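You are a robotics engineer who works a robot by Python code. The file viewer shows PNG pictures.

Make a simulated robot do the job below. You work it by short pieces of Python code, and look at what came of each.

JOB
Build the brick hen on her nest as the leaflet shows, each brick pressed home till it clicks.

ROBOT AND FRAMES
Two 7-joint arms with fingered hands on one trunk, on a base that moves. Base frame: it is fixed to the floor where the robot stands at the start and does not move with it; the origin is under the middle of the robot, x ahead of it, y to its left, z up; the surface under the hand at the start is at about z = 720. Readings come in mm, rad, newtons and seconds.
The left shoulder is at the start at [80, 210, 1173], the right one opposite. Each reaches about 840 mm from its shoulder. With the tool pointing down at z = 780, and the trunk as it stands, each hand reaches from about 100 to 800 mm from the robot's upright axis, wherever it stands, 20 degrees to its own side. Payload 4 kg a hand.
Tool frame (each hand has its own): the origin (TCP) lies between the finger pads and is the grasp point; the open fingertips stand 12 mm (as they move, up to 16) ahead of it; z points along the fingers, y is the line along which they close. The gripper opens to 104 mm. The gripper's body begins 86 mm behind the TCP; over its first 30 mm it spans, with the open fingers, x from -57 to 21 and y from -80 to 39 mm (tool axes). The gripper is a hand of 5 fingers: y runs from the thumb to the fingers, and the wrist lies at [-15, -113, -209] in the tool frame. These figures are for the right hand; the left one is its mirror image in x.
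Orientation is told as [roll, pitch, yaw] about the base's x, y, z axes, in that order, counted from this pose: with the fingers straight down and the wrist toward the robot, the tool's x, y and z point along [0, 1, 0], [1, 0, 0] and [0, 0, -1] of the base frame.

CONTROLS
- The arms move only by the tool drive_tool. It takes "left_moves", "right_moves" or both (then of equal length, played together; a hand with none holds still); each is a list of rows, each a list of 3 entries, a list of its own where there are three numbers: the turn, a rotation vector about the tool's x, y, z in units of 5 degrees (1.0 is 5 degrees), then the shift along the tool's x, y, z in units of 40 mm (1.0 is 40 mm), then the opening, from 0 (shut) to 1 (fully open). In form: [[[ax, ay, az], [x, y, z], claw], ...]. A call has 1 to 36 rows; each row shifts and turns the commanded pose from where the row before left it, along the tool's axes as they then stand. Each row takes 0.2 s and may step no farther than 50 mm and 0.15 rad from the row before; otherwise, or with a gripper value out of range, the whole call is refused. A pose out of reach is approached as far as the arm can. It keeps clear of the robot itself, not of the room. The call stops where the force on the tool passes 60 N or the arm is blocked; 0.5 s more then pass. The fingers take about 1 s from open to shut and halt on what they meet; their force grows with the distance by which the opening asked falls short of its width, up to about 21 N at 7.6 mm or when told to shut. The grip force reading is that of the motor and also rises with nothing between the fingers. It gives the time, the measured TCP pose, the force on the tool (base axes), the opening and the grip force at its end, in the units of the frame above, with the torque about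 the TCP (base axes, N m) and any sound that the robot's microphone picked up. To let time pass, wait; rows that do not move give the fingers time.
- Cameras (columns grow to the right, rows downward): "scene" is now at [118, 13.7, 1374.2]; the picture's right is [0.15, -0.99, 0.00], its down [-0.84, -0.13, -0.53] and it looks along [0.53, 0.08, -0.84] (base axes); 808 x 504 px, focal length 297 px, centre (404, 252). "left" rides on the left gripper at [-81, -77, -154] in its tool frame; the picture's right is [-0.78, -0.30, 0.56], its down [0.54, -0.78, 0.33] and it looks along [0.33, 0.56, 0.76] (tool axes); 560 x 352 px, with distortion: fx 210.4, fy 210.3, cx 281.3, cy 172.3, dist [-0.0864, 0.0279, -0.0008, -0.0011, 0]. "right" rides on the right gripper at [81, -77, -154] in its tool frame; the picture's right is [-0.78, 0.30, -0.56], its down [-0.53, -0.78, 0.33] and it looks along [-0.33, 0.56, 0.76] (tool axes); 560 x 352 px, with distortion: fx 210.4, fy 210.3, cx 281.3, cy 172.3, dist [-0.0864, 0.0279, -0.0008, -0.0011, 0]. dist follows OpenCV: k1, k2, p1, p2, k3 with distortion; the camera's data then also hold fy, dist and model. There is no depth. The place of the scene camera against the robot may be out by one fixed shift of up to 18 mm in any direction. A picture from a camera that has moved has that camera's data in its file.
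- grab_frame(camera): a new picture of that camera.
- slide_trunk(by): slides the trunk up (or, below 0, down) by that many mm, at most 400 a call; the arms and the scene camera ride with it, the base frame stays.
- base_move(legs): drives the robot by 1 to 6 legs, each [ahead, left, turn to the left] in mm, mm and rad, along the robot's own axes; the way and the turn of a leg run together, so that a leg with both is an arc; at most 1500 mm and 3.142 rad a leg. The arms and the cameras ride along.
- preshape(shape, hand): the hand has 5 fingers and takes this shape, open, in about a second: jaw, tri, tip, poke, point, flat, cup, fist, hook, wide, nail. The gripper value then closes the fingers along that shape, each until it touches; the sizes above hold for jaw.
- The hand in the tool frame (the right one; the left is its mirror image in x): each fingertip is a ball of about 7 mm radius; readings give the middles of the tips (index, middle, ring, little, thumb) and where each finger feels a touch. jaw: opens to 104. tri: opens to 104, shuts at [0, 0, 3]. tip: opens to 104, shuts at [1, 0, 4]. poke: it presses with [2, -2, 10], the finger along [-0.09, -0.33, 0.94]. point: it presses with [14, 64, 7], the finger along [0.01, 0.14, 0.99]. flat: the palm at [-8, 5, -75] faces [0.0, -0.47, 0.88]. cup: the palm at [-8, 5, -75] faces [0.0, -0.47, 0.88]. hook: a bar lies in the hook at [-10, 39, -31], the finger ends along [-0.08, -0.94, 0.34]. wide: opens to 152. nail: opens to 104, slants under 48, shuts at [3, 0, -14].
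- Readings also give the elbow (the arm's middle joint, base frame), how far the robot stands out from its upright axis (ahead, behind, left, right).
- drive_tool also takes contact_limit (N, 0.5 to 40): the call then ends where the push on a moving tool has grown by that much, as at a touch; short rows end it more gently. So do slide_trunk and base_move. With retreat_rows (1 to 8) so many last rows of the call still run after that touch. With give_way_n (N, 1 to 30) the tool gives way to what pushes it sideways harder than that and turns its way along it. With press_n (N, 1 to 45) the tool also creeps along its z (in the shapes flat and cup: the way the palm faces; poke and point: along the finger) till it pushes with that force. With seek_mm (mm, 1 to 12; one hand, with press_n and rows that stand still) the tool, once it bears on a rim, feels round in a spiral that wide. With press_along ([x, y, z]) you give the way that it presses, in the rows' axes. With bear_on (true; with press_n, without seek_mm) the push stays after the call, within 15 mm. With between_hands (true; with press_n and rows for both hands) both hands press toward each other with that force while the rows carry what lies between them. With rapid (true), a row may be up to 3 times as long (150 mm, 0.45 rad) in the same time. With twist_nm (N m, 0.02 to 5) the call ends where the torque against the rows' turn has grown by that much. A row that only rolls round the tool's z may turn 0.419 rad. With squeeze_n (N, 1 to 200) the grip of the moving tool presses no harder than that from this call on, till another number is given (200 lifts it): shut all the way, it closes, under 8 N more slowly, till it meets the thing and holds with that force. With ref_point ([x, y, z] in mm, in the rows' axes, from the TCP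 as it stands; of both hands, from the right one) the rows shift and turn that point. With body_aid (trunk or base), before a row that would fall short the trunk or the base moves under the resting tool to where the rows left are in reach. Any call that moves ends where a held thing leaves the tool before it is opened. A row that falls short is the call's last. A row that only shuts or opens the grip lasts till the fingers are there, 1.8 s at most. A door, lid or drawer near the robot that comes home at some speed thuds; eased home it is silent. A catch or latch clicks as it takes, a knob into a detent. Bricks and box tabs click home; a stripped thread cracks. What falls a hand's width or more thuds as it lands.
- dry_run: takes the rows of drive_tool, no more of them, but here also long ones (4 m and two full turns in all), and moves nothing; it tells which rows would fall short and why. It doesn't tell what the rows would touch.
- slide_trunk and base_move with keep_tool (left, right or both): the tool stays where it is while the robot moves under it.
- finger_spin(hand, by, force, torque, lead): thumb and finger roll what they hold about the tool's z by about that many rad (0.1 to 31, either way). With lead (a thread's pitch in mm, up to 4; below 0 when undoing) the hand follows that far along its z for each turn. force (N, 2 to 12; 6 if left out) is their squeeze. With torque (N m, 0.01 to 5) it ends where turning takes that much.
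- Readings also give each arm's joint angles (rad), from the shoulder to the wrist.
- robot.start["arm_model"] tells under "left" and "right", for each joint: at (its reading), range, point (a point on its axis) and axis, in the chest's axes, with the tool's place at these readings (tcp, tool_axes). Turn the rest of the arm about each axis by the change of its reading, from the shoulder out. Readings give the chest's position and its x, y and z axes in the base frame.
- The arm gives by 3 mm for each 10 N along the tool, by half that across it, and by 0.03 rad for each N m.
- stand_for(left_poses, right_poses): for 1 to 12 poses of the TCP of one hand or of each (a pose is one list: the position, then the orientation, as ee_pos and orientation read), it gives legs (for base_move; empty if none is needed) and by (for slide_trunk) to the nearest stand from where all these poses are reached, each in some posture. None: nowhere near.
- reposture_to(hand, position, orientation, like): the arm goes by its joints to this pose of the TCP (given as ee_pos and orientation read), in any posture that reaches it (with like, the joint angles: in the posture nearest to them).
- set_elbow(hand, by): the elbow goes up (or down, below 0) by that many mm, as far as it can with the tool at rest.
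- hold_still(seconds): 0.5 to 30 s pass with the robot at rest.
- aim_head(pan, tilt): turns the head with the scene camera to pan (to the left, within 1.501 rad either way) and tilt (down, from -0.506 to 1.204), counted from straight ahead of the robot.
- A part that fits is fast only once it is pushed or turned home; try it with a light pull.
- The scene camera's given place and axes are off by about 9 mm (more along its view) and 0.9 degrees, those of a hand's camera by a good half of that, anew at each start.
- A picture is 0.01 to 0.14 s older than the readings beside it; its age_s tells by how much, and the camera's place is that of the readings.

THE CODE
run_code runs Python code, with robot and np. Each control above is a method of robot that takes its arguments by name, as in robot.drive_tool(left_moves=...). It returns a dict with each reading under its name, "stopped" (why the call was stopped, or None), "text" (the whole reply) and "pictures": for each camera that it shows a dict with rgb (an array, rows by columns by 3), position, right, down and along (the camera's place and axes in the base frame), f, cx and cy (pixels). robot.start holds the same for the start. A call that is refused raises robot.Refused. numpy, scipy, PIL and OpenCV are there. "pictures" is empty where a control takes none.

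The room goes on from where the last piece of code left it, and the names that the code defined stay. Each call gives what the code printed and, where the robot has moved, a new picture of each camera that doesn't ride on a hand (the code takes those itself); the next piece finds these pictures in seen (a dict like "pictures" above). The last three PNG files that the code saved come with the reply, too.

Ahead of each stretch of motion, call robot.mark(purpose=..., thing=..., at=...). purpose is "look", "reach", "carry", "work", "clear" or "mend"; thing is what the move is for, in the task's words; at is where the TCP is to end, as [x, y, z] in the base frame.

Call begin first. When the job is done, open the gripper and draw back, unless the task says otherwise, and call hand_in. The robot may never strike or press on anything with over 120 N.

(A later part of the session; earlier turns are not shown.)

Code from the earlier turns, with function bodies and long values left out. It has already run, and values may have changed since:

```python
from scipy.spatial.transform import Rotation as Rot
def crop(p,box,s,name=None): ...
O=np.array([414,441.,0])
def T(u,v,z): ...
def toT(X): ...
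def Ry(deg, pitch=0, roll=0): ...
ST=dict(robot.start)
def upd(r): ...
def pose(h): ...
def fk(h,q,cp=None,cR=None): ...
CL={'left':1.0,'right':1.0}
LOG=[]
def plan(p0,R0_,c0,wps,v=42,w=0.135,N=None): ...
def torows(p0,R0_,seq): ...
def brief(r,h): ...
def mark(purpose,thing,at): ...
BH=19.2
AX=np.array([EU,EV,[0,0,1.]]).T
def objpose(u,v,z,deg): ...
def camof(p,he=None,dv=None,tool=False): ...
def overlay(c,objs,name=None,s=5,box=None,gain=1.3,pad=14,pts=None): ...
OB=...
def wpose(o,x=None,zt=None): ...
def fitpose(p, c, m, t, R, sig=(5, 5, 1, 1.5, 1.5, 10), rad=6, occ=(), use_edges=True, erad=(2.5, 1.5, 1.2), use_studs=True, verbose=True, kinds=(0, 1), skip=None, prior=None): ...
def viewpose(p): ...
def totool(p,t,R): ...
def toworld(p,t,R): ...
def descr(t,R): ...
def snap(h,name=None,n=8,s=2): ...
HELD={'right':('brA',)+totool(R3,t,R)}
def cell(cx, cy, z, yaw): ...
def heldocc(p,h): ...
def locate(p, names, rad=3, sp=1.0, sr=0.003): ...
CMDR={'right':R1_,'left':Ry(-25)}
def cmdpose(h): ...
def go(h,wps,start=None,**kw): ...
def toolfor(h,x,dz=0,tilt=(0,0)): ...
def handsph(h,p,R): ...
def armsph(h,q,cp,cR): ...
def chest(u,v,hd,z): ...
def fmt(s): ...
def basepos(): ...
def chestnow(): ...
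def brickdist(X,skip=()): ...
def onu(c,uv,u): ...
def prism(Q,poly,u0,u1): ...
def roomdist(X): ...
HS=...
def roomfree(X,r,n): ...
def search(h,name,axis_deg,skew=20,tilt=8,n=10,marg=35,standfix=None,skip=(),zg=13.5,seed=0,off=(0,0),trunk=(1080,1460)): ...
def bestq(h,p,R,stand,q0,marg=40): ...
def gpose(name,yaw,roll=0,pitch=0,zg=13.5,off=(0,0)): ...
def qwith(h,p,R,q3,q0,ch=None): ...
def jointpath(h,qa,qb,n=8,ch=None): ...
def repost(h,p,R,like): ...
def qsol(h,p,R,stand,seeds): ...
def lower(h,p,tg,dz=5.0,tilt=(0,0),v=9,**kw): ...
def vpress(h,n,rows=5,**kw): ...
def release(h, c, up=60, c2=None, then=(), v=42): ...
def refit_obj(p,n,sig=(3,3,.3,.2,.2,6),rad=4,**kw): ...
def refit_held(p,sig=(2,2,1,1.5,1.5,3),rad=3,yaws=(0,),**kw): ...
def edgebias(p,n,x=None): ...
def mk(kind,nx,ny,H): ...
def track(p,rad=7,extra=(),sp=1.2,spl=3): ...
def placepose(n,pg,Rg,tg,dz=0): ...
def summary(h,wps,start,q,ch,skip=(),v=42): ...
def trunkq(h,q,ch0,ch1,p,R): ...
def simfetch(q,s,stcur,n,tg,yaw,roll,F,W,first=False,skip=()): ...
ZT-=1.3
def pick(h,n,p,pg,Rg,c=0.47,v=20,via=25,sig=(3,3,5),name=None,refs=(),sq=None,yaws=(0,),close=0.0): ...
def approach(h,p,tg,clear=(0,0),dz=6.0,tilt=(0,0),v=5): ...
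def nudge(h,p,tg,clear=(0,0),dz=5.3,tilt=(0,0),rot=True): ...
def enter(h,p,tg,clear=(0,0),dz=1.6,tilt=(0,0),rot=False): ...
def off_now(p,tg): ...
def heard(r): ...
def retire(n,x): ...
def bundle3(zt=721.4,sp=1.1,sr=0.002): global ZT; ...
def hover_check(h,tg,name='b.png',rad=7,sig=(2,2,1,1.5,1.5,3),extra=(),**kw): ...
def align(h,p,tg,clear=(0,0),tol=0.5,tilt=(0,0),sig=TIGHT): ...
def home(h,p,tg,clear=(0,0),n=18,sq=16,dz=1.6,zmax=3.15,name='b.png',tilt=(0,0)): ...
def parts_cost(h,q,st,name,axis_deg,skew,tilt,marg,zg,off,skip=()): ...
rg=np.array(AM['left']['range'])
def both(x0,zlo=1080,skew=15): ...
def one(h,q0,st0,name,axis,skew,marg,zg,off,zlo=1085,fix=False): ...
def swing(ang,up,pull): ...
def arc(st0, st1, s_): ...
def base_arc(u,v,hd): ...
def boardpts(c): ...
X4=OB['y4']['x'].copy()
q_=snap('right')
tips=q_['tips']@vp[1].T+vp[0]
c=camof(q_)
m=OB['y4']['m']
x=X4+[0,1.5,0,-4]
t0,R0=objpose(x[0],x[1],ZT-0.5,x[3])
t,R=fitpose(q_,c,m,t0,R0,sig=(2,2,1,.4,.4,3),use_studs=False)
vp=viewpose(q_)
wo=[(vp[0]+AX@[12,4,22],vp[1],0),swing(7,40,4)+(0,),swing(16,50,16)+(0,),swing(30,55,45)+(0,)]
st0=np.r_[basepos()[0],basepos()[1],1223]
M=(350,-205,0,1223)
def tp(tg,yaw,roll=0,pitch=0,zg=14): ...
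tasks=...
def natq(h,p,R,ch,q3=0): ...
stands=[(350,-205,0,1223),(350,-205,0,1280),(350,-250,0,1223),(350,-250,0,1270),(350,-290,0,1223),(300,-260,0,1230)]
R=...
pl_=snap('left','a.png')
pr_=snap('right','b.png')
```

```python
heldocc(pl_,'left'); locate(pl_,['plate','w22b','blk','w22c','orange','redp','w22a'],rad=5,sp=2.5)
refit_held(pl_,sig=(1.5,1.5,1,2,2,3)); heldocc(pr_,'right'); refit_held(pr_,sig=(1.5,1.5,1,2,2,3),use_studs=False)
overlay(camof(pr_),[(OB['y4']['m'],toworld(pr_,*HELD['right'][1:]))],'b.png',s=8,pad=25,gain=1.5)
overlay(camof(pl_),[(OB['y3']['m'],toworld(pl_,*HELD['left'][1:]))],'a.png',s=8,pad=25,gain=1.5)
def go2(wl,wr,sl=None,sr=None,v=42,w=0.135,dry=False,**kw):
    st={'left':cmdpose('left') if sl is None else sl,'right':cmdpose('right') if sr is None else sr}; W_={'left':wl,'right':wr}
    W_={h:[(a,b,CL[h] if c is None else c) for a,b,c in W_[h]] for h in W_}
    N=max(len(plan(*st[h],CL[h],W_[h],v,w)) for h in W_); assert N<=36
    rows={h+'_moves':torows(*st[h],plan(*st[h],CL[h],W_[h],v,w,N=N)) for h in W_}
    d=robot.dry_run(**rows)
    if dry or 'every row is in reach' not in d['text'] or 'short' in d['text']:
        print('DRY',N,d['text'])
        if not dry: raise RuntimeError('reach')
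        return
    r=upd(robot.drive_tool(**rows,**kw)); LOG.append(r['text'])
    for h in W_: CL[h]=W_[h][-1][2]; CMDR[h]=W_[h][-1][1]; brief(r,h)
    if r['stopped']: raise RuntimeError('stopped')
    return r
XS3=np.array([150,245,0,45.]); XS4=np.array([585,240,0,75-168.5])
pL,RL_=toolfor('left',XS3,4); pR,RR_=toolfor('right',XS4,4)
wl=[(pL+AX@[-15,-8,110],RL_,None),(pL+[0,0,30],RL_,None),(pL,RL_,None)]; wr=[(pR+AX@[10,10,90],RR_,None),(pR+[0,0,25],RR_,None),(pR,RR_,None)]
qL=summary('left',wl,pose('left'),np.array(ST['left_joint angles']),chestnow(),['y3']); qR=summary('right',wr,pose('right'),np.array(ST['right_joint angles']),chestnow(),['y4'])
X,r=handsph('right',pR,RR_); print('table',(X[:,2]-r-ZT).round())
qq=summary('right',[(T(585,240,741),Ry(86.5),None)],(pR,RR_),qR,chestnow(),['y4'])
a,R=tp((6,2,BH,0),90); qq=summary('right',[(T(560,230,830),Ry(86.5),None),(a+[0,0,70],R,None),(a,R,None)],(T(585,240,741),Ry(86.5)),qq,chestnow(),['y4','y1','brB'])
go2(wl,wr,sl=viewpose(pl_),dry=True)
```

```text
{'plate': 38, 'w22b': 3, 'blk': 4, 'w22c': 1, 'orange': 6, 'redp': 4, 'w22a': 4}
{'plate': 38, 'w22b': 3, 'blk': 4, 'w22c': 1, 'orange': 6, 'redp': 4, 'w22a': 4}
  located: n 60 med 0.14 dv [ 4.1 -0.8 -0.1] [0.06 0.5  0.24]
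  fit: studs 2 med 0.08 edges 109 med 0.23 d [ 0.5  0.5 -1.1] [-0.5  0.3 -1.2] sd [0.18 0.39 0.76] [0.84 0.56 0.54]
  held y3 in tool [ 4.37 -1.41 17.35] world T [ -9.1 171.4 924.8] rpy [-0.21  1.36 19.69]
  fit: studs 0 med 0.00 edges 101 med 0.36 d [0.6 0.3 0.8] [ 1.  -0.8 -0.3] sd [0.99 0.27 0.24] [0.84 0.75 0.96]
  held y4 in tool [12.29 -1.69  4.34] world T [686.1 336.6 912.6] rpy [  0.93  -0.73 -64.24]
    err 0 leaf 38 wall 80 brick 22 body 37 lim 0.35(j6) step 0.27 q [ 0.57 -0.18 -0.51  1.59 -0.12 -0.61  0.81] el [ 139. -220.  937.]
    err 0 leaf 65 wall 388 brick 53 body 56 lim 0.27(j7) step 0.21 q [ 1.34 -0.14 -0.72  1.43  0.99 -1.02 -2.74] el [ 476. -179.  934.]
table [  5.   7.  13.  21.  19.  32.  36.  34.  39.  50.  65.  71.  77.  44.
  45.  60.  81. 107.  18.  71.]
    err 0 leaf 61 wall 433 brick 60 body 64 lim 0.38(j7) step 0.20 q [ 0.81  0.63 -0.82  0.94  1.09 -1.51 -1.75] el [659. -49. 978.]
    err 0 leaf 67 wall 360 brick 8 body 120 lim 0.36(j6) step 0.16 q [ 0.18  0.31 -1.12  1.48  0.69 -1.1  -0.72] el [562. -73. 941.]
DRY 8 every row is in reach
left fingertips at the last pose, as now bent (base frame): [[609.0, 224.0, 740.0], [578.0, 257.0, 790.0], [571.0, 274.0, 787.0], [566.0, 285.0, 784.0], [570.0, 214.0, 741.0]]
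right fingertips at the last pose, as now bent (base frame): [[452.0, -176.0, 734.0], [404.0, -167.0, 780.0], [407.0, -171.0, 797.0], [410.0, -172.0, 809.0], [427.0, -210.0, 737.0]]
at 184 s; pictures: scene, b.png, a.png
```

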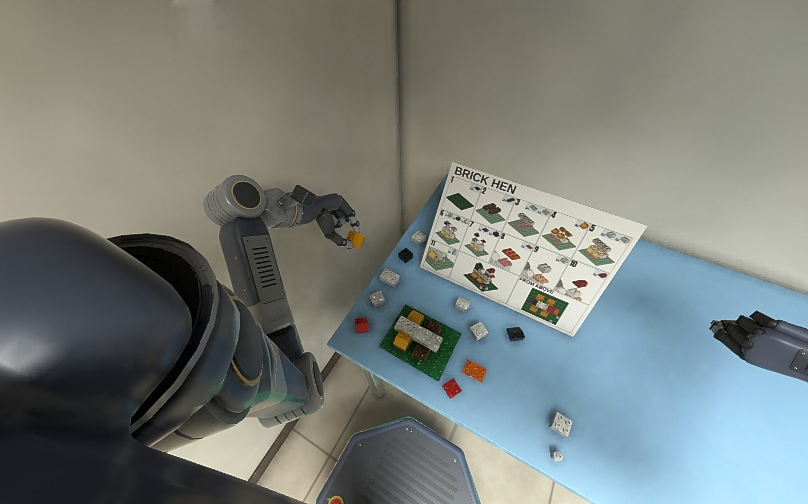

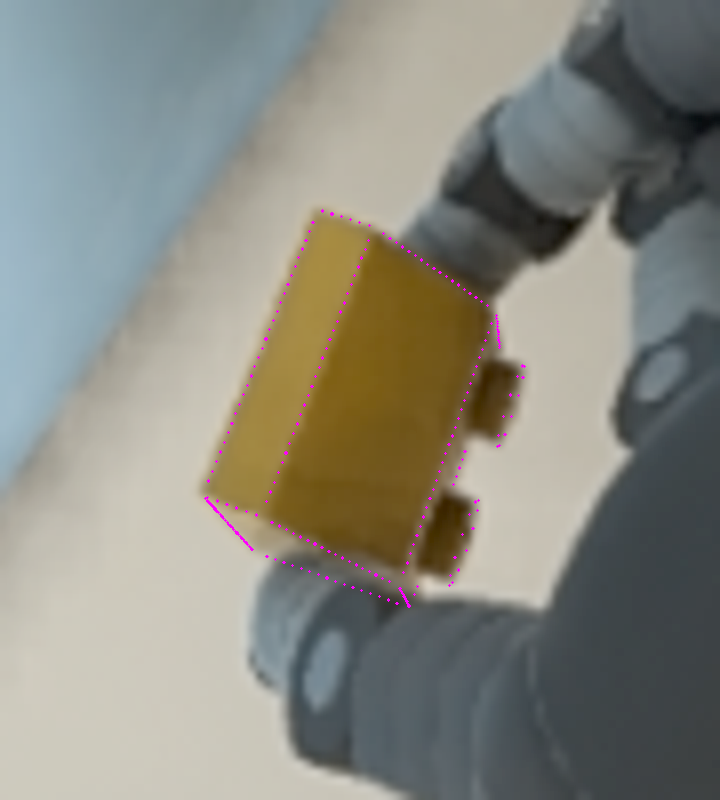

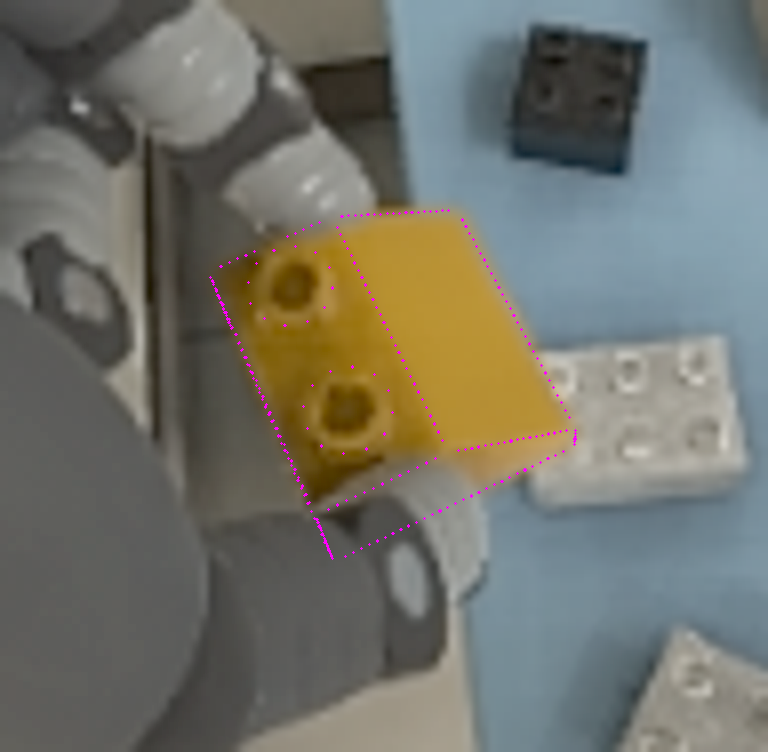

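```python
pL,RL_=toolfor('left',XS3,0.3); pR,RR_=toolfor('right',XS4,0.3)
wl=[(pL+AX@[-15,-8,110],RL_,None),(pL+[0,0,30],RL_,None),(pL,RL_,None)]; wr=[(pR+AX@[10,10,90],RR_,None),(pR+[0,0,25],RR_,None),(pR,RR_,None)]
mark('carry','yellow slopes',pR)
sl=viewpose(pl_); sl=(sl[0]*0.5+cmdpose('left')[0]*0.5,CMDR['left'])
go2(wl,wr,sl=sl,v=26)
pl_=snap('left','a.png'); pr_=snap('right','b.png')
heldocc(pl_,'left'); locate(pl_,['plate','wsl','w22a','blk','w22c','w23b'],rad=4,sp=2)
t3,R3=refit_held(pl_,sig=(1,1,1,1.5,1.5,2)); heldocc(pr_,'right'); t4,R4=refit_held(pr_,sig=(1,1,1,1.5,1.5,2),use_studs=False)
```

```text
t 187.2 stopped None left T [142.3 241.5 737.9] ori [-30.25  -0.63  37.23] F [-1.6, -0.8, 1.8] M [-0.02, 0.01, 0.0] w 26.3 gf 9.8 elbow [ 137. -220.  938.] q [ 0.51 -0.18 -0.46  1.58 -0.1  -0.6   0.78]
   > left_touch: [[-1.7, 14.4, 3.3], -, -, -, [0.0, -17.8, 1.9]]
   > right_touch: [[-1.1, 16.1, 4.1], -, -, -, [0.4, -16.9, 1.6]]
   > left joints allow a turn about the tool's z of: [0.175, -2.443]
   > right joints allow a turn about the tool's z of: [2.618, -3.84]
t 187.2 stopped None right T [583.4 243.1 734.1] ori [-53.11   3.32  75.73] F [0.7, -0.3, 0.0] M [0.01, -0.03, 0.02] w 28.4 gf 9.9 elbow [ 471. -174.  934.] q [ 1.44 -0.16 -0.78  1.43  0.98 -1.05 -2.76]
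   > left_touch: [[-1.7, 14.4, 3.3], -, -, -, [0.0, -17.8, 1.9]]
   > right_touch: [[-1.1, 16.1, 4.1], -, -, -, [0.4, -16.9, 1.6]]
   > left joints allow a turn about the tool's z of: [0.175, -2.443]
   > right joints allow a turn about the tool's z of: [2.618, -3.84]
{'plate': 8, 'wsl': 2, 'w22a': 2, 'blk': 2, 'w22c': 4, 'w23b': 0}
{'plate': 7, 'wsl': 2, 'w22a': 2, 'blk': 2, 'w22c': 4, 'w23b': 0}
  located: n 17 med 0.15 dv [2.2 0.2 0.8] [0.27 0.42 0.25]
  fit: studs 2 med 0.12 edges 100 med 0.18 d [0.2 0.2 0.1] [-0.  -0.1 -0.9] sd [0.16 0.36 0.72] [0.77 0.53 0.49]
  held y3 in tool [ 4.18 -1.22 17.37] world T [149.1 244.1 721.6] rpy [ 0.7   0.25 43.48]
  fit: studs 0 med 0.00 edges 94 med 0.25 d [ 0.3  0.7 -0.1] [ 0.8 -0.8 -1. ] sd [0.79 0.29 0.23] [0.77 0.74 1.02]
  held y4 in tool [12.46 -2.45  4.32] world T [585.5 238.4 721.7] rpy [  0.82  -1.02 -94.01]
at 187 s; pictures: scene, a.png, b.png
```

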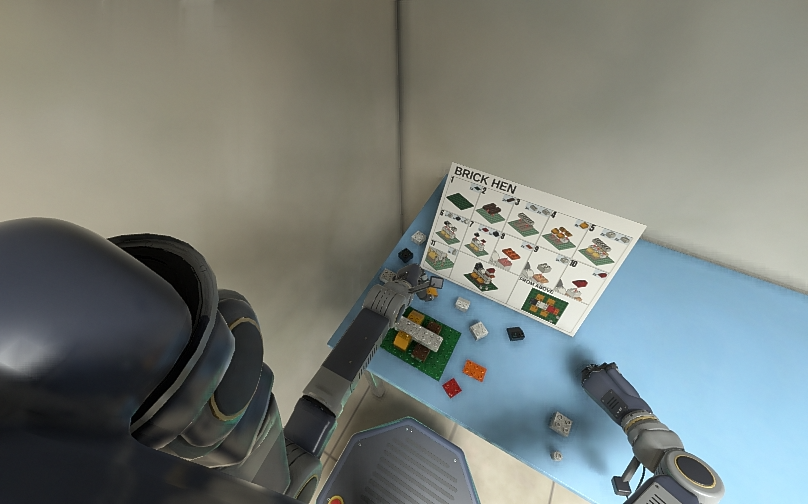

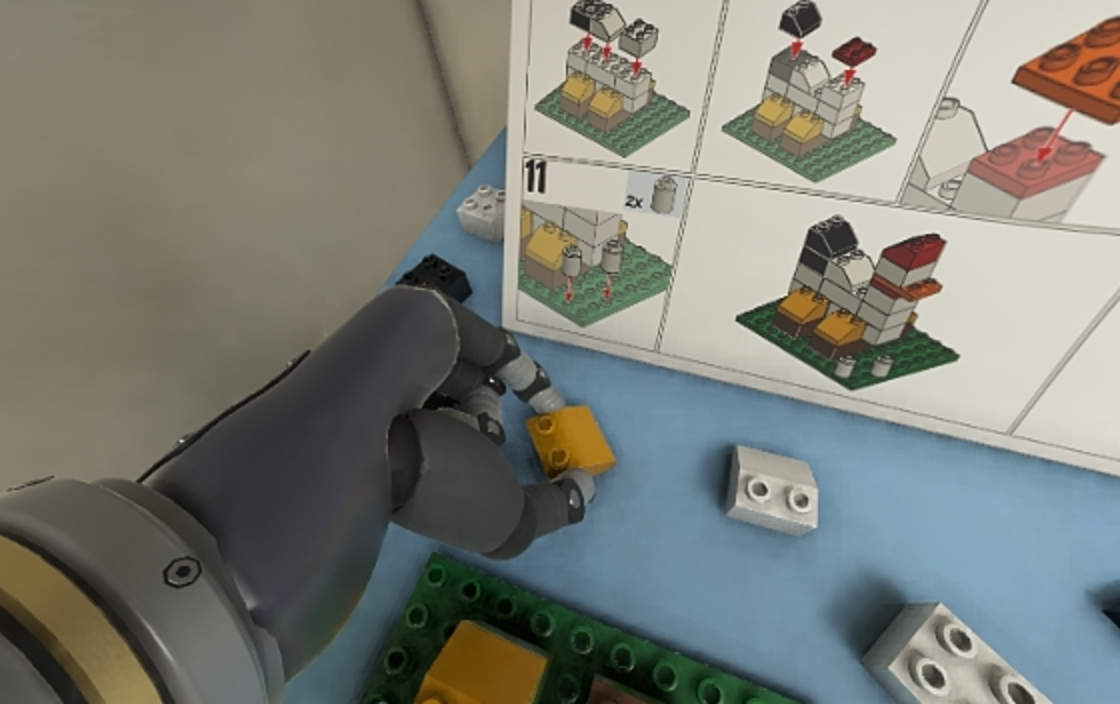

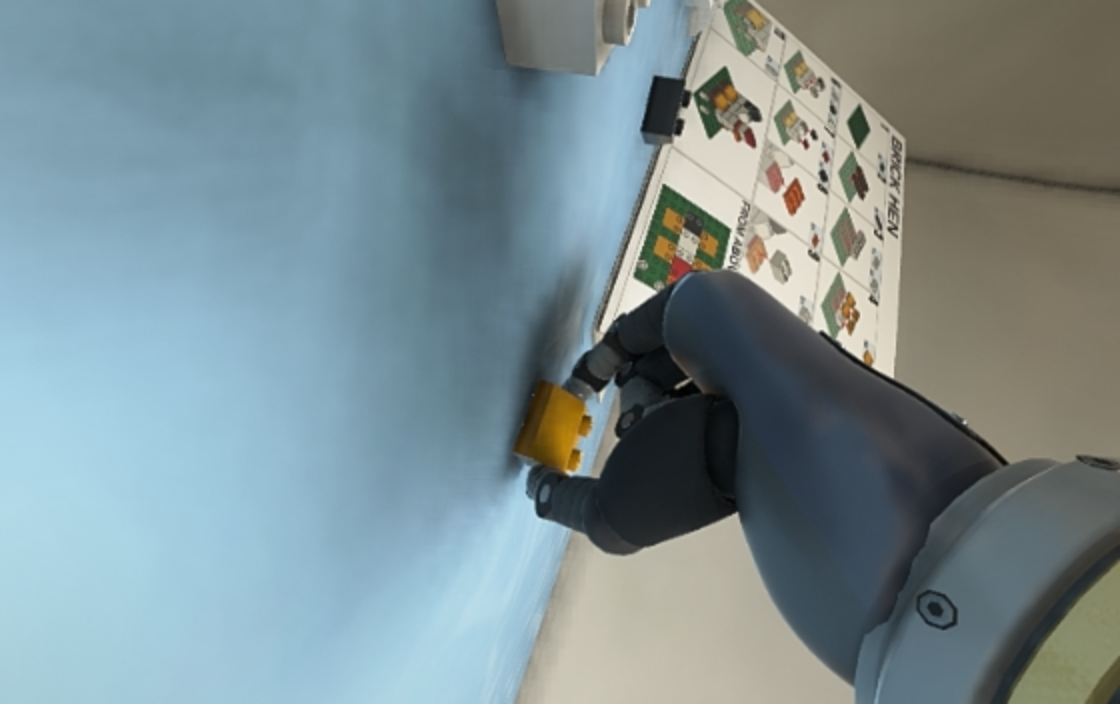

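```python
def setobj(n,t,R):
    OB[n]['x']=np.array([*((t-O)@AX)[:2],0.,np.degrees(Rot.from_matrix(AX.T@R).as_euler('xyz')[2])]); OB[n]['held']=False
setobj('y3',t3,R3); setobj('y4',t4,R4)
for pp in (pl_,pr_): pp.pop('occ',None)
def run2(sq_l,sq_r,sl,sr,**kw):
    N=max(len(sq_l),len(sq_r)); sq_l=sq_l+[sq_l[-1]]*(N-len(sq_l)); sq_r=sq_r+[sq_r[-1]]*(N-len(sq_r))
    rows=dict(left_moves=torows(*sl,sq_l),right_moves=torows(*sr,sq_r)); d=robot.dry_run(**rows)
    if 'every row is in reach' not in d['text'] or 'short' in d['text']: print(d['text']); raise RuntimeError('reach')
    r=upd(robot.drive_tool(**rows,**kw)); LOG.append(r['text'])
    for h,s in (('left',sq_l),('right',sq_r)): CL[h]=s[-1][2]; CMDR[h]=s[-1][1]; brief(r,h)
    if r['stopped']: raise RuntimeError('stopped')
    return r
sl=cmdpose('left'); sr=cmdpose('right')
pg,Rg=gpose('y4',OB['y4']['x'][3]+180,0,5,zg=15.2,off=(-2.5,0))
wl=[(sl[0]+[0,0,50],sl[1],.52),(T(90,215,830),Ry(15,0,-15),.55),(T(-30,235,810),Ry(-15),.55)]
wr=[(pg+[0,0,16],Rg,.50)]
sq_l=[(sl[0],sl[1],.5),(sl[0],sl[1],.5),(sl[0]+[0,0,6],sl[1],.5)]; sq_l+=plan(*sq_l[-1],wl,v=36)
sq_r=[(sr[0],sr[1],.52),(sr[0],sr[1],.52),(sr[0]+[0,0,4],sr[1],.52)]; sq_r+=plan(*sq_r[-1],wr,N=len(sq_l)-3)
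print(len(sq_l)); 
summary('left',wl,sl,np.array(ST['left_joint angles']),chestnow(),['y3'])
mark('reach','yellow slope',pg)
run2(sq_l,sq_r,sl,sr)
p=snap('right','a.png'); locate(p,['w22d','egg1','bsl','w22a','orange','redp'],rad=4,sp=2); refit_obj(p,'y4',rad=5)
overlay(camof(p),[(OB['y4']['m'],wpose(OB['y4']))],'b.png',s=8,pad=35,gain=1.3)
```

```text
14
    err 0 leaf 46 wall 92 brick 28 body 36 lim 0.67(j6) step 0.20 q [ 0.73  0.24 -0.2   1.56  0.51 -1.34 -0.8 ] el [  71. -119.  932.]
t 192.2 stopped None left T [-29.4 235.9 812.1] ori [  0.34   0.17 -15.42] F [-0.3, -0.6, 0.0] M [0.01, -0.02, -0.03] w 55.5 gf 0.1 elbow [  75. -117.  933.] q [ 0.68  0.23 -0.13  1.57  0.49 -1.35 -0.81]
   > left joints allow a turn about the tool's z of: [2.618, -3.84]
   > right joints allow a turn about the tool's z of: [4.538, -1.571]
t 192.2 stopped None right T [585.8 241.3 754.9] ori [ 0.   -5.33 86.16] F [0.6, 0.1, -0.1] M [0.02, 0.01, 0.0] w 52.2 gf 0.0 elbow [670. -52. 984.] q [ 0.86  0.66 -0.87  0.92  1.23 -1.54 -1.77]
   > left joints allow a turn about the tool's z of: [2.618, -3.84]
   > right joints allow a turn about the tool's z of: [4.538, -1.571]
{'w22d': 4, 'egg1': 1, 'bsl': 1, 'w22a': 3, 'orange': 6, 'redp': 0}
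{'w22d': 4, 'egg1': 1, 'bsl': 1, 'w22a': 3, 'orange': 6, 'redp': 0}
  located: n 15 med 0.09 dv [ 0.5 -1.1  1.3] [ 0.04  0.06 -0.11]
  fit: studs 2 med 0.11 edges 124 med 0.20 d [-1.7 -0.4 -0. ] [0.  0.  0.6] sd [0.18 0.19 0.29] [0.2  0.2  0.55]
   y4 [585.2 240.2   0.  -93.4] was [585.5 238.4   0.  -94. ]
at 192 s; pictures: scene, a.png, b.png
```

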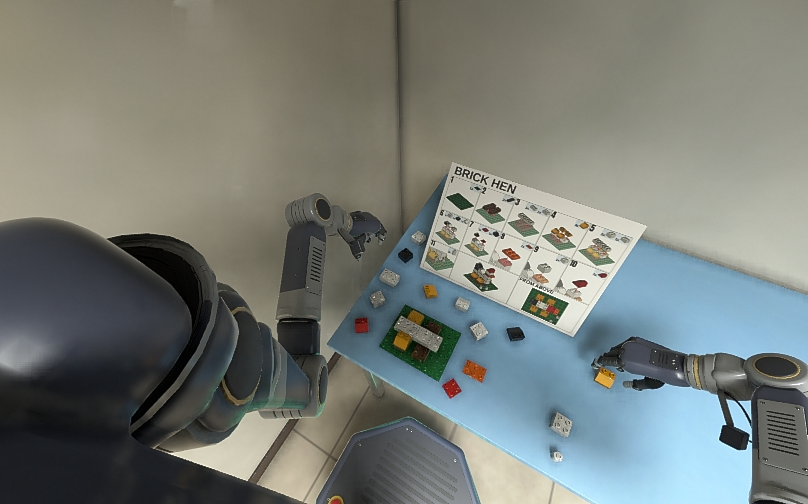

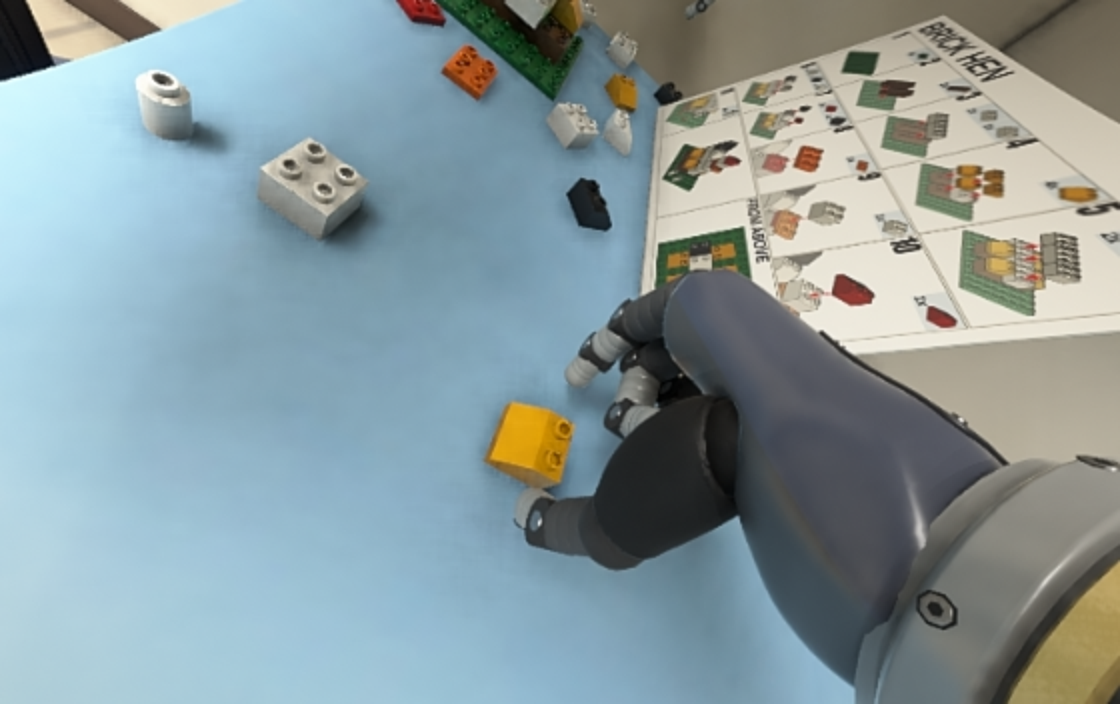

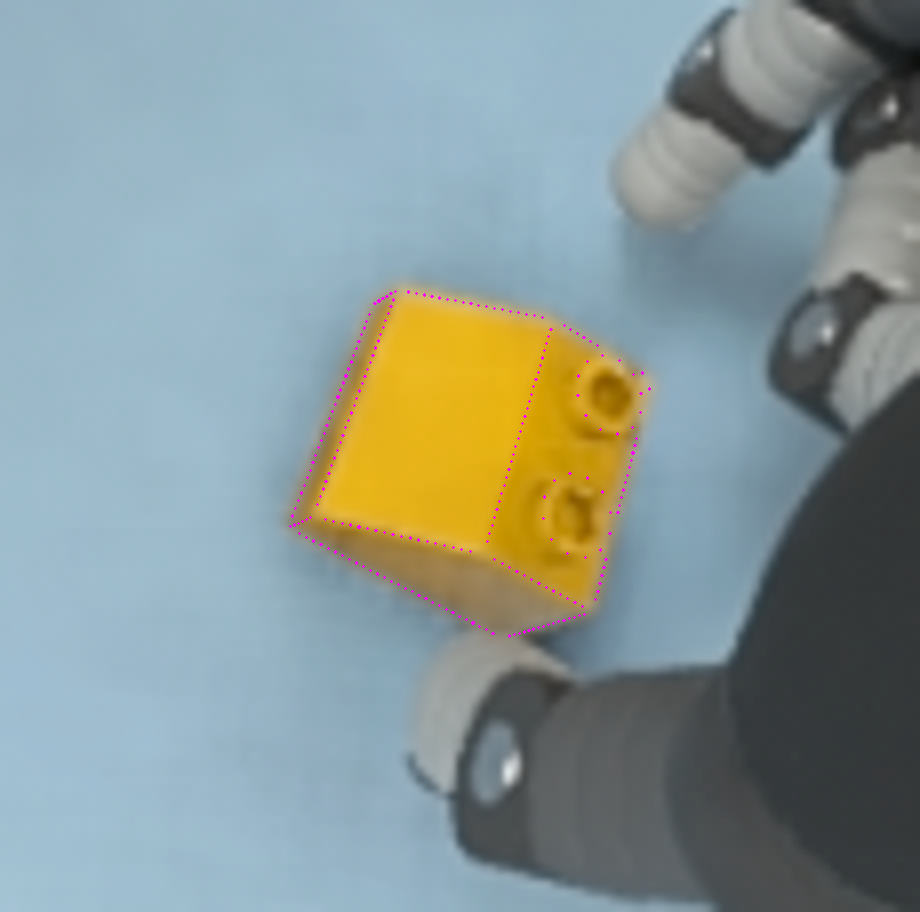

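```python
pg,Rg=gpose('y4',OB['y4']['x'][3]+180,0,5,zg=15.0,off=(-2.5,0))
q_=pick('right','y4',p,pg,Rg,c=0.45,v=12,via=6,name='b.png',refs=('w22d','egg1','w22a','orange'),sq=11)
def tipsin(p):
    vp=viewpose(p); t,R=toworld(p,*HELD[p['h']][1:]); print('  tips in brick',((p['tips']@vp[1].T+vp[0]-t)@R)[[0,1,4]].round(1).tolist())
tipsin(q_)
```

```text
t 193.1 stopped None right T [585.  242.3 738.8] ori [ 0.29 -4.58 86.73] F [-0.2, 0.7, 0.4] M [0.01, 0.02, 0.01] w 46.7 gf 0.1 elbow [669. -44. 987.] q [ 0.83  0.67 -0.87  0.85  1.23 -1.5  -1.81]
   > right joints allow a turn about the tool's z of: [4.538, -1.396]
t 194.8 stopped None right T [584.9 242.2 738.9] ori [ 0.29 -4.58 86.73] F [0.4, 0.6, -0.7] M [0.0, 0.03, 0.0] w 26.1 gf 10.4 elbow [669. -44. 987.] q [ 0.83  0.67 -0.87  0.85  1.23 -1.5  -1.81]
   > right_touch: [[-0.1, 14.4, 4.0], -, -, -, [0.2, -16.9, 2.9]]
   > right joints allow a turn about the tool's z of: [4.538, -1.396]
   tips [[-0.8, 18.8, 3.8], [-8.2, -3.3, -54.2], [-24.7, -6.6, -60.5], [-36.1, -8.0, -67.3], [-0.2, -23.1, 2.7]]
{'w22d': 4, 'egg1': 1, 'w22a': 1, 'orange': 5}
{'w22d': 4, 'egg1': 1, 'w22a': 1, 'orange': 5}
  located: n 11 med 0.09 dv [1.2 0.  0.8] [ 0.03 -0.02 -0.1 ]
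  fit: studs 2 med 0.10 edges 97 med 0.21 d [-0.8  1.9 -0. ] [-0.2 -0.   0.6] sd [0.24 0.3  0.36] [0.59 0.58 0.61]
  held y4 in tool [ 1.2  -2.56 18.19] world T [587.1 240.9 721.4] rpy [-2.200e-01 -4.000e-02 -9.286e+01]
  tips in brick [[-2.2, -20.2, 16.0], [-9.6, 6.3, 72.1], [-1.3, 21.7, 13.9]]
at 195 s; pictures: scene, b.png
```

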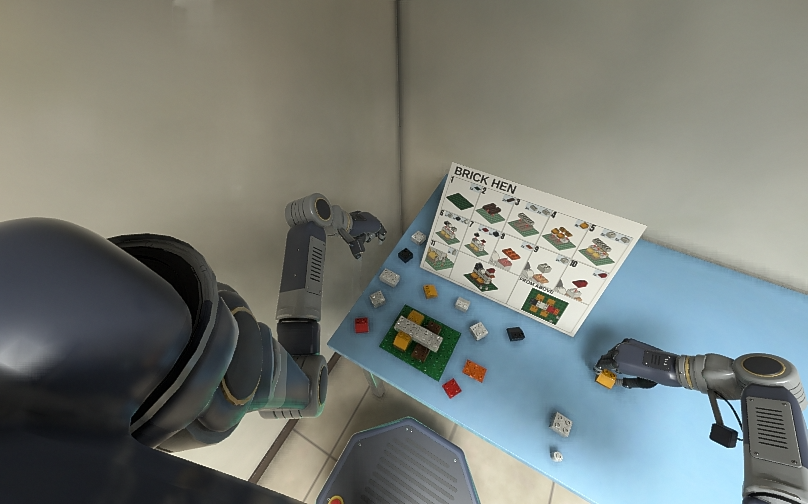

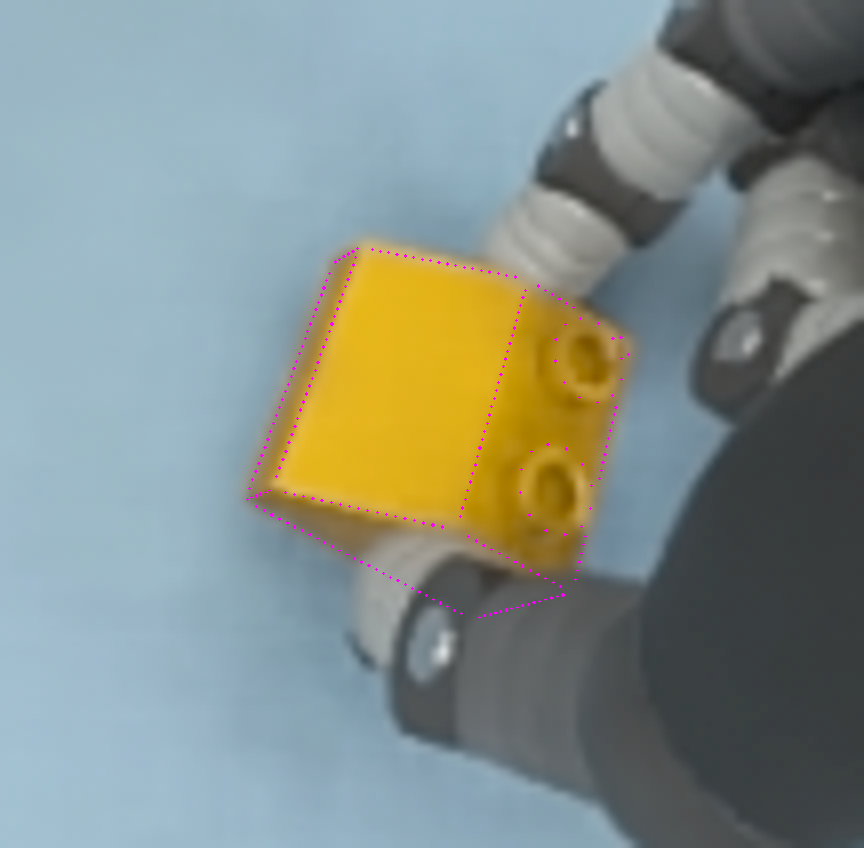

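```python
TGT=(6,2,BH,-90); h='right'
def carry(h,q,tg,clear=(0,0),dz=13,lift=70,mids=(),over=45,thing='brick',skip=(),v=40,side=(0,0)):
    vp=viewpose(q); p1,R1_=toolfor(h,cell(*tg)+[clear[0],clear[1],0,0],dz)
    wps=[(vp[0]+[0,0,lift],vp[1],None)]+list(mids)+[(p1+AX@[side[0],side[1],over],R1_,None),(p1+[0,0,over*.4],R1_,None),(p1,R1_,None)]
    summary(h,wps,vp,np.array(ST[h+'_joint angles']),chestnow(),[HELD[h][0]]+list(skip))
    # least height of the carried brick over the other things on its way
    n,t,R=HELD[h]; V=OB[n]['m']['V']; Vs=np.r_[V,(V+np.roll(V,1,0))/2,(V+np.roll(V,2,0))/2]; worst=(1e9,'')
    for a,B,_ in plan(vp[0],vp[1],0,[(a,b,0) for a,b,c in wps],v=6)[3:]:
        bd,who=brickdist((Vs@R.T+t)@B.T+a,(n,)); k=bd.argmin()
        if bd[k]<worst[0]: worst=(bd[k],who[k],toT(a).round())
    print('    brick clearance',worst)
    return wps,vp
wps,vp=carry(h,q_,TGT,(0,-6),side=(20,-12),over=50)
mark('carry','yellow slope',toolfor(h,cell(*TGT))[0])
go(h,wps,start=vp,v=40)
p=hover_check(h,TGT,sig=(.7,.7,.4,.7,.8,2)); tipsin(p); crop(p,(0,0,560,352),2,'a.png')
```

```text
err 0 leaf 71 wall 362 brick 15 body 110 lim 0.40(j6) step 0.18 q [ 0.31  0.28 -1.21  1.54  0.74 -1.08 -0.76] el [569. -86. 938.]
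    brick clearance (np.float64(6.699983724107684), 'w24', array([202.,  79., 778.]))
t 198.6 stopped None right T [201.3  79.6 778.8] ori [ 0.11 -4.81 89.31] F [0.5, -0.5, -0.8] M [-0.03, 0.0, 0.0] w 25.8 gf 11.2 elbow [573. -89. 939.] q [ 0.34  0.28 -1.24  1.55  0.74 -1.07 -0.76]
   > right_touch: [[-0.3, 14.5, 3.5], -, -, -, [0.4, -16.4, 3.6]]
   > right joints allow a turn about the tool's z of: [3.142, -2.793]
   err [-1.1  0.5  0.5] [-0.47 -0.1   0.05]
  plate [187.07 115.21   0.    -0.39] moved [-0.56 -0.64 -0.26] {'plate': 26, 'w24': 2, 'w23a': 1} med 0.14 dv [ 0.1  0.1 -0.7] [0.14 0.06 0.  ]
  fit: studs 2 med 0.08 edges 86 med 0.26 d [0.6 0.  0.1] [-0.4 -0.7  0. ] sd [0.24 0.27 0.35] [0.57 0.63 0.63]
  held y4 in tool [ 1.81 -2.57 18.05] world T [202.4  77.9 759.9] rpy [ -0.97  -0.45 -90.17]
  OFF target (u,v,z) [-0.5  -5.19 12.95] rot [-0.45  0.97  0.22]
  tips in brick [[-2.7, -20.3, 15.7], [-8.9, 4.8, 76.2], [-1.5, 20.6, 13.9]]
at 199 s; pictures: scene, b.png, a.png
```

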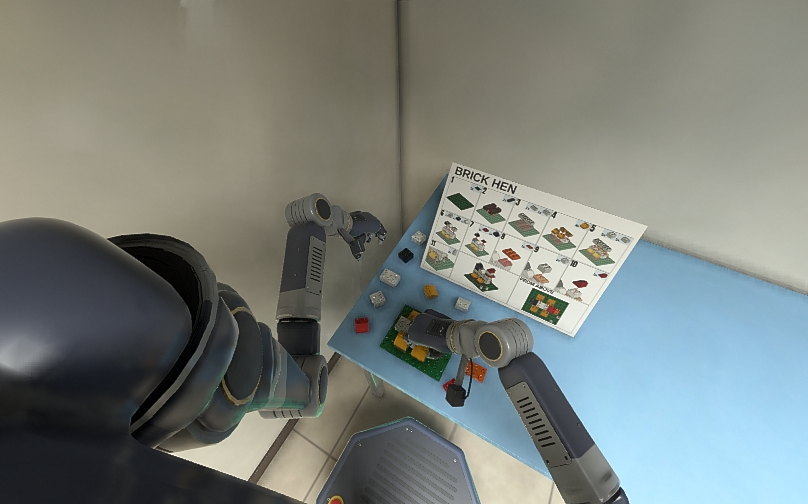

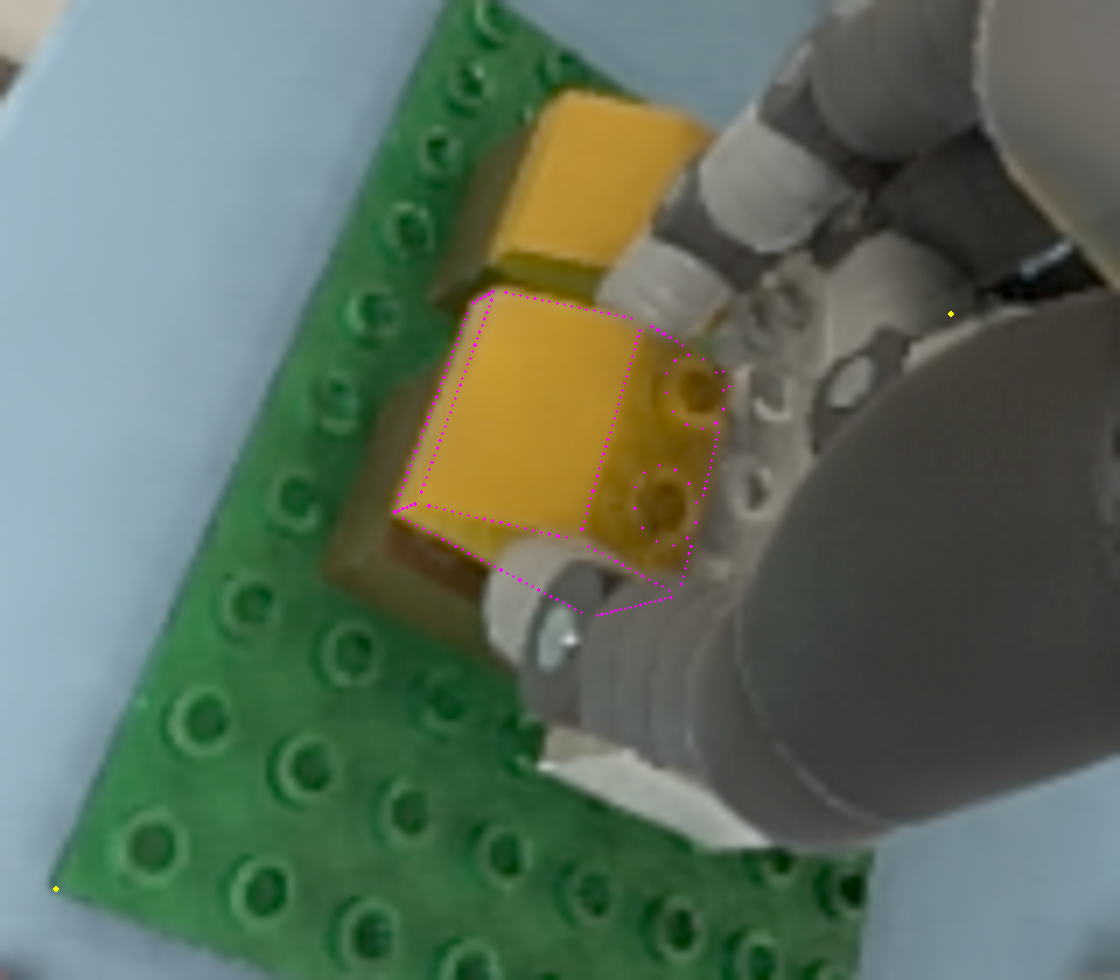

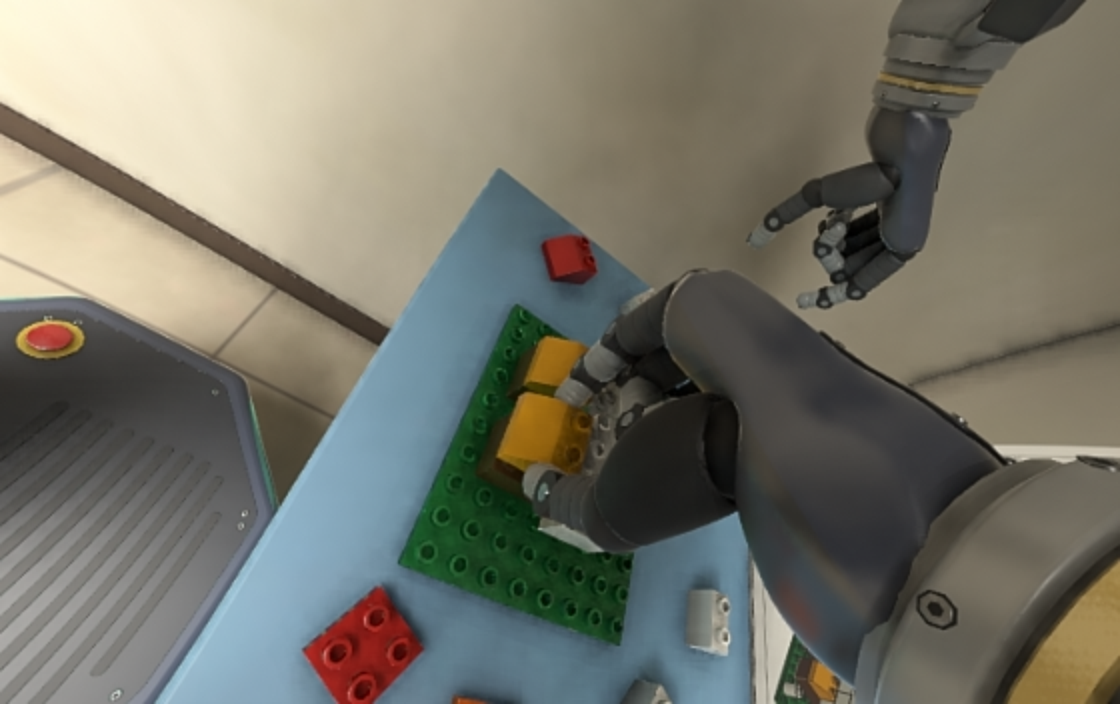

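```python
p=align(h,p,TGT,clear=(0,-0.6))
mark('work','yellow slope',toolfor(h,cell(*TGT))[0])
p,ok=home(h,p,TGT,clear=(0,-0.6),n=18,sq=16); tipsin(p)
```

```text
t 199.5 stopped None right T [201.6  85.  773.2] ori [-0.4  -3.61 89.25] F [-0.1, 0.6, -0.1] M [0.01, -0.01, -0.01] w 25.8 gf 11.3 elbow [572. -77. 940.] q [ 0.31  0.3  -1.23  1.52  0.74 -1.05 -0.74]
   > right_touch: [[0.3, 13.6, 4.2], -, -, -, [-0.3, -16.8, 2.6]]
   > right joints allow a turn about the tool's z of: [3.316, -2.793]
   err [0.1 0.8 2. ] [ 0.29  0.09 -0.12]
  plate [187.18 116.09   0.    -0.38] moved [0.1  0.88 0.02] {'plate': 23, 'w24': 2, 'w23a': 1} med 0.10 dv [-0.  -0.1 -1.8] [0.   0.09 0.  ]
  fit: studs 2 med 0.09 edges 92 med 0.25 d [ 0.1 -0.   0.1] [-0.1 -0.3  0.1] sd [0.19 0.2  0.26] [0.43 0.5  0.51]
  held y4 in tool [ 1.87 -2.54 17.95] world T [202.9  83.1 753.3] rpy [ 9.000e-02 -3.800e-01 -9.015e+01]
  OFF target (u,v,z) [-0.02 -0.91  6.37] rot [-0.38 -0.09  0.23]
  nudge [ 0.02  0.67 -0.87] F [0.9, -0.4, -0.5]
  plate [186.44 115.66   0.    -0.32] moved [-0.74 -0.43  0.06] {'plate': 25, 'w24': 1, 'y2': 1} med 0.12 dv [ 0.1  0.1 -1. ] [-0.02  0.08 -0.  ]
  fit: studs 2 med 0.11 edges 89 med 0.27 d [ 0.1 -0.   0.1] [-0.1 -0.2  0.1] sd [0.19 0.2  0.26] [0.43 0.5  0.52]
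  held y4 in tool [ 1.97 -2.51 17.87] world T [202.5  84.3 751.6] rpy [-2.000e-02 -6.400e-01 -9.008e+01]
  OFF target (u,v,z) [0.28 0.71 4.68] rot [-0.64  0.02  0.23]
  nudge [-0.28 -0.95  0.82] F [-0.4, 0.6, -0.8]
  plate [187.08 115.85   0.    -0.32] moved [ 0.65  0.18 -0.  ] {'plate': 25, 'w24': 2} med 0.11 dv [-0.1 -0.  -0.2] [0.05 0.01 0.  ]
  fit: studs 2 med 0.12 edges 89 med 0.24 d [0.1 0.  0.1] [-0.1 -0.2  0. ] sd [0.19 0.2  0.26] [0.43 0.5  0.52]
  held y4 in tool [ 2.04 -2.53 17.81] world T [203.2  83.4 752.7] rpy [ -0.19  -0.74 -90.04]
  OFF target (u,v,z) [ 0.34 -0.36  5.7 ] rot [-0.74  0.2   0.27]
t 201.3 stopped None right T [201.3  85.6 767. ] ori [-0.4  -3.72 89.25] F [0.3, 0.0, 0.5] M [0.0, 0.03, 0.02] w 25.8 gf 11.4 elbow [573. -83. 941.] q [ 0.31  0.3  -1.23  1.5   0.74 -1.04 -0.76]
   > right_touch: [[0.0, 13.7, 3.5], -, -, -, [-0.4, -17.6, 3.3]]
   > right joints allow a turn about the tool's z of: [3.491, -2.793]
  plate [186.92 115.75   0.    -0.37] moved [-0.17 -0.1  -0.05] {'plate': 25, 'w24': 2, 'w23a': 1} med 0.11 dv [ 0.  0. -0.] [ 0.08  0.03 -0.  ]
  fit: studs 2 med 0.12 edges 93 med 0.14 d [-0.  -0.   0.2] [-0.2 -0.3  0.2] sd [0.23 0.23 0.33] [0.5  0.69 0.52]
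  held y4 in tool [ 2.   -2.48 17.66] world T [202.6  83.8 749.2] rpy [ -0.4   -1.01 -89.85]
  OFF target (u,v,z) [-0.13  0.11  2.23] rot [-1.    0.41  0.52]
t 202.6 stopped None right T [202.1  85.7 761.8] ori [-0.52 -4.07 89.37] F [-0.2, -1.7, 16.3] M [-0.08, 0.04, 0.01] w 25.8 gf 16.0 elbow [574. -81. 939.] q [ 0.3   0.3  -1.23  1.48  0.75 -1.02 -0.78]
   > right_touch: [[-0.3, 14.4, 3.8], -, -, -, [0.1, -17.4, 2.8]]
   > right joints allow a turn about the tool's z of: [3.491, -2.618]
   > heard: click
   tips [[-0.8, 18.8, 3.8], [-7.8, -2.1, -58.2], [0.0, -22.2, 2.8]]
  plate [188.06 115.33   0.    -0.22] moved [ 1.14 -0.42  0.15] {'plate': 26, 'w23a': 1} med 0.10 dv [-0.2  0.1 -0.4] [ 0.07 -0.02  0.  ]
  fit: studs 2 med 0.06 edges 59 med 0.13 d [-0.2 -0.9  1.2] [-0.8 -0.2  0.4] sd [0.54 0.68 0.92] [1.04 1.27 0.81]
  held y4 in tool [ 1.75 -1.52 16.52] world T [202.2  84.2 744.8] rpy [ -1.54  -1.1  -89.31]
  OFF target (u,v,z) [-1.7   0.91 -2.17] rot [-1.1   1.54  0.89]
CLICK
  tips in brick [[-2.6, -19.7, 13.7], [-7.2, 4.0, 74.9], [-0.9, 21.3, 12.8]]
at 203 s; pictures: scene, b.png
```

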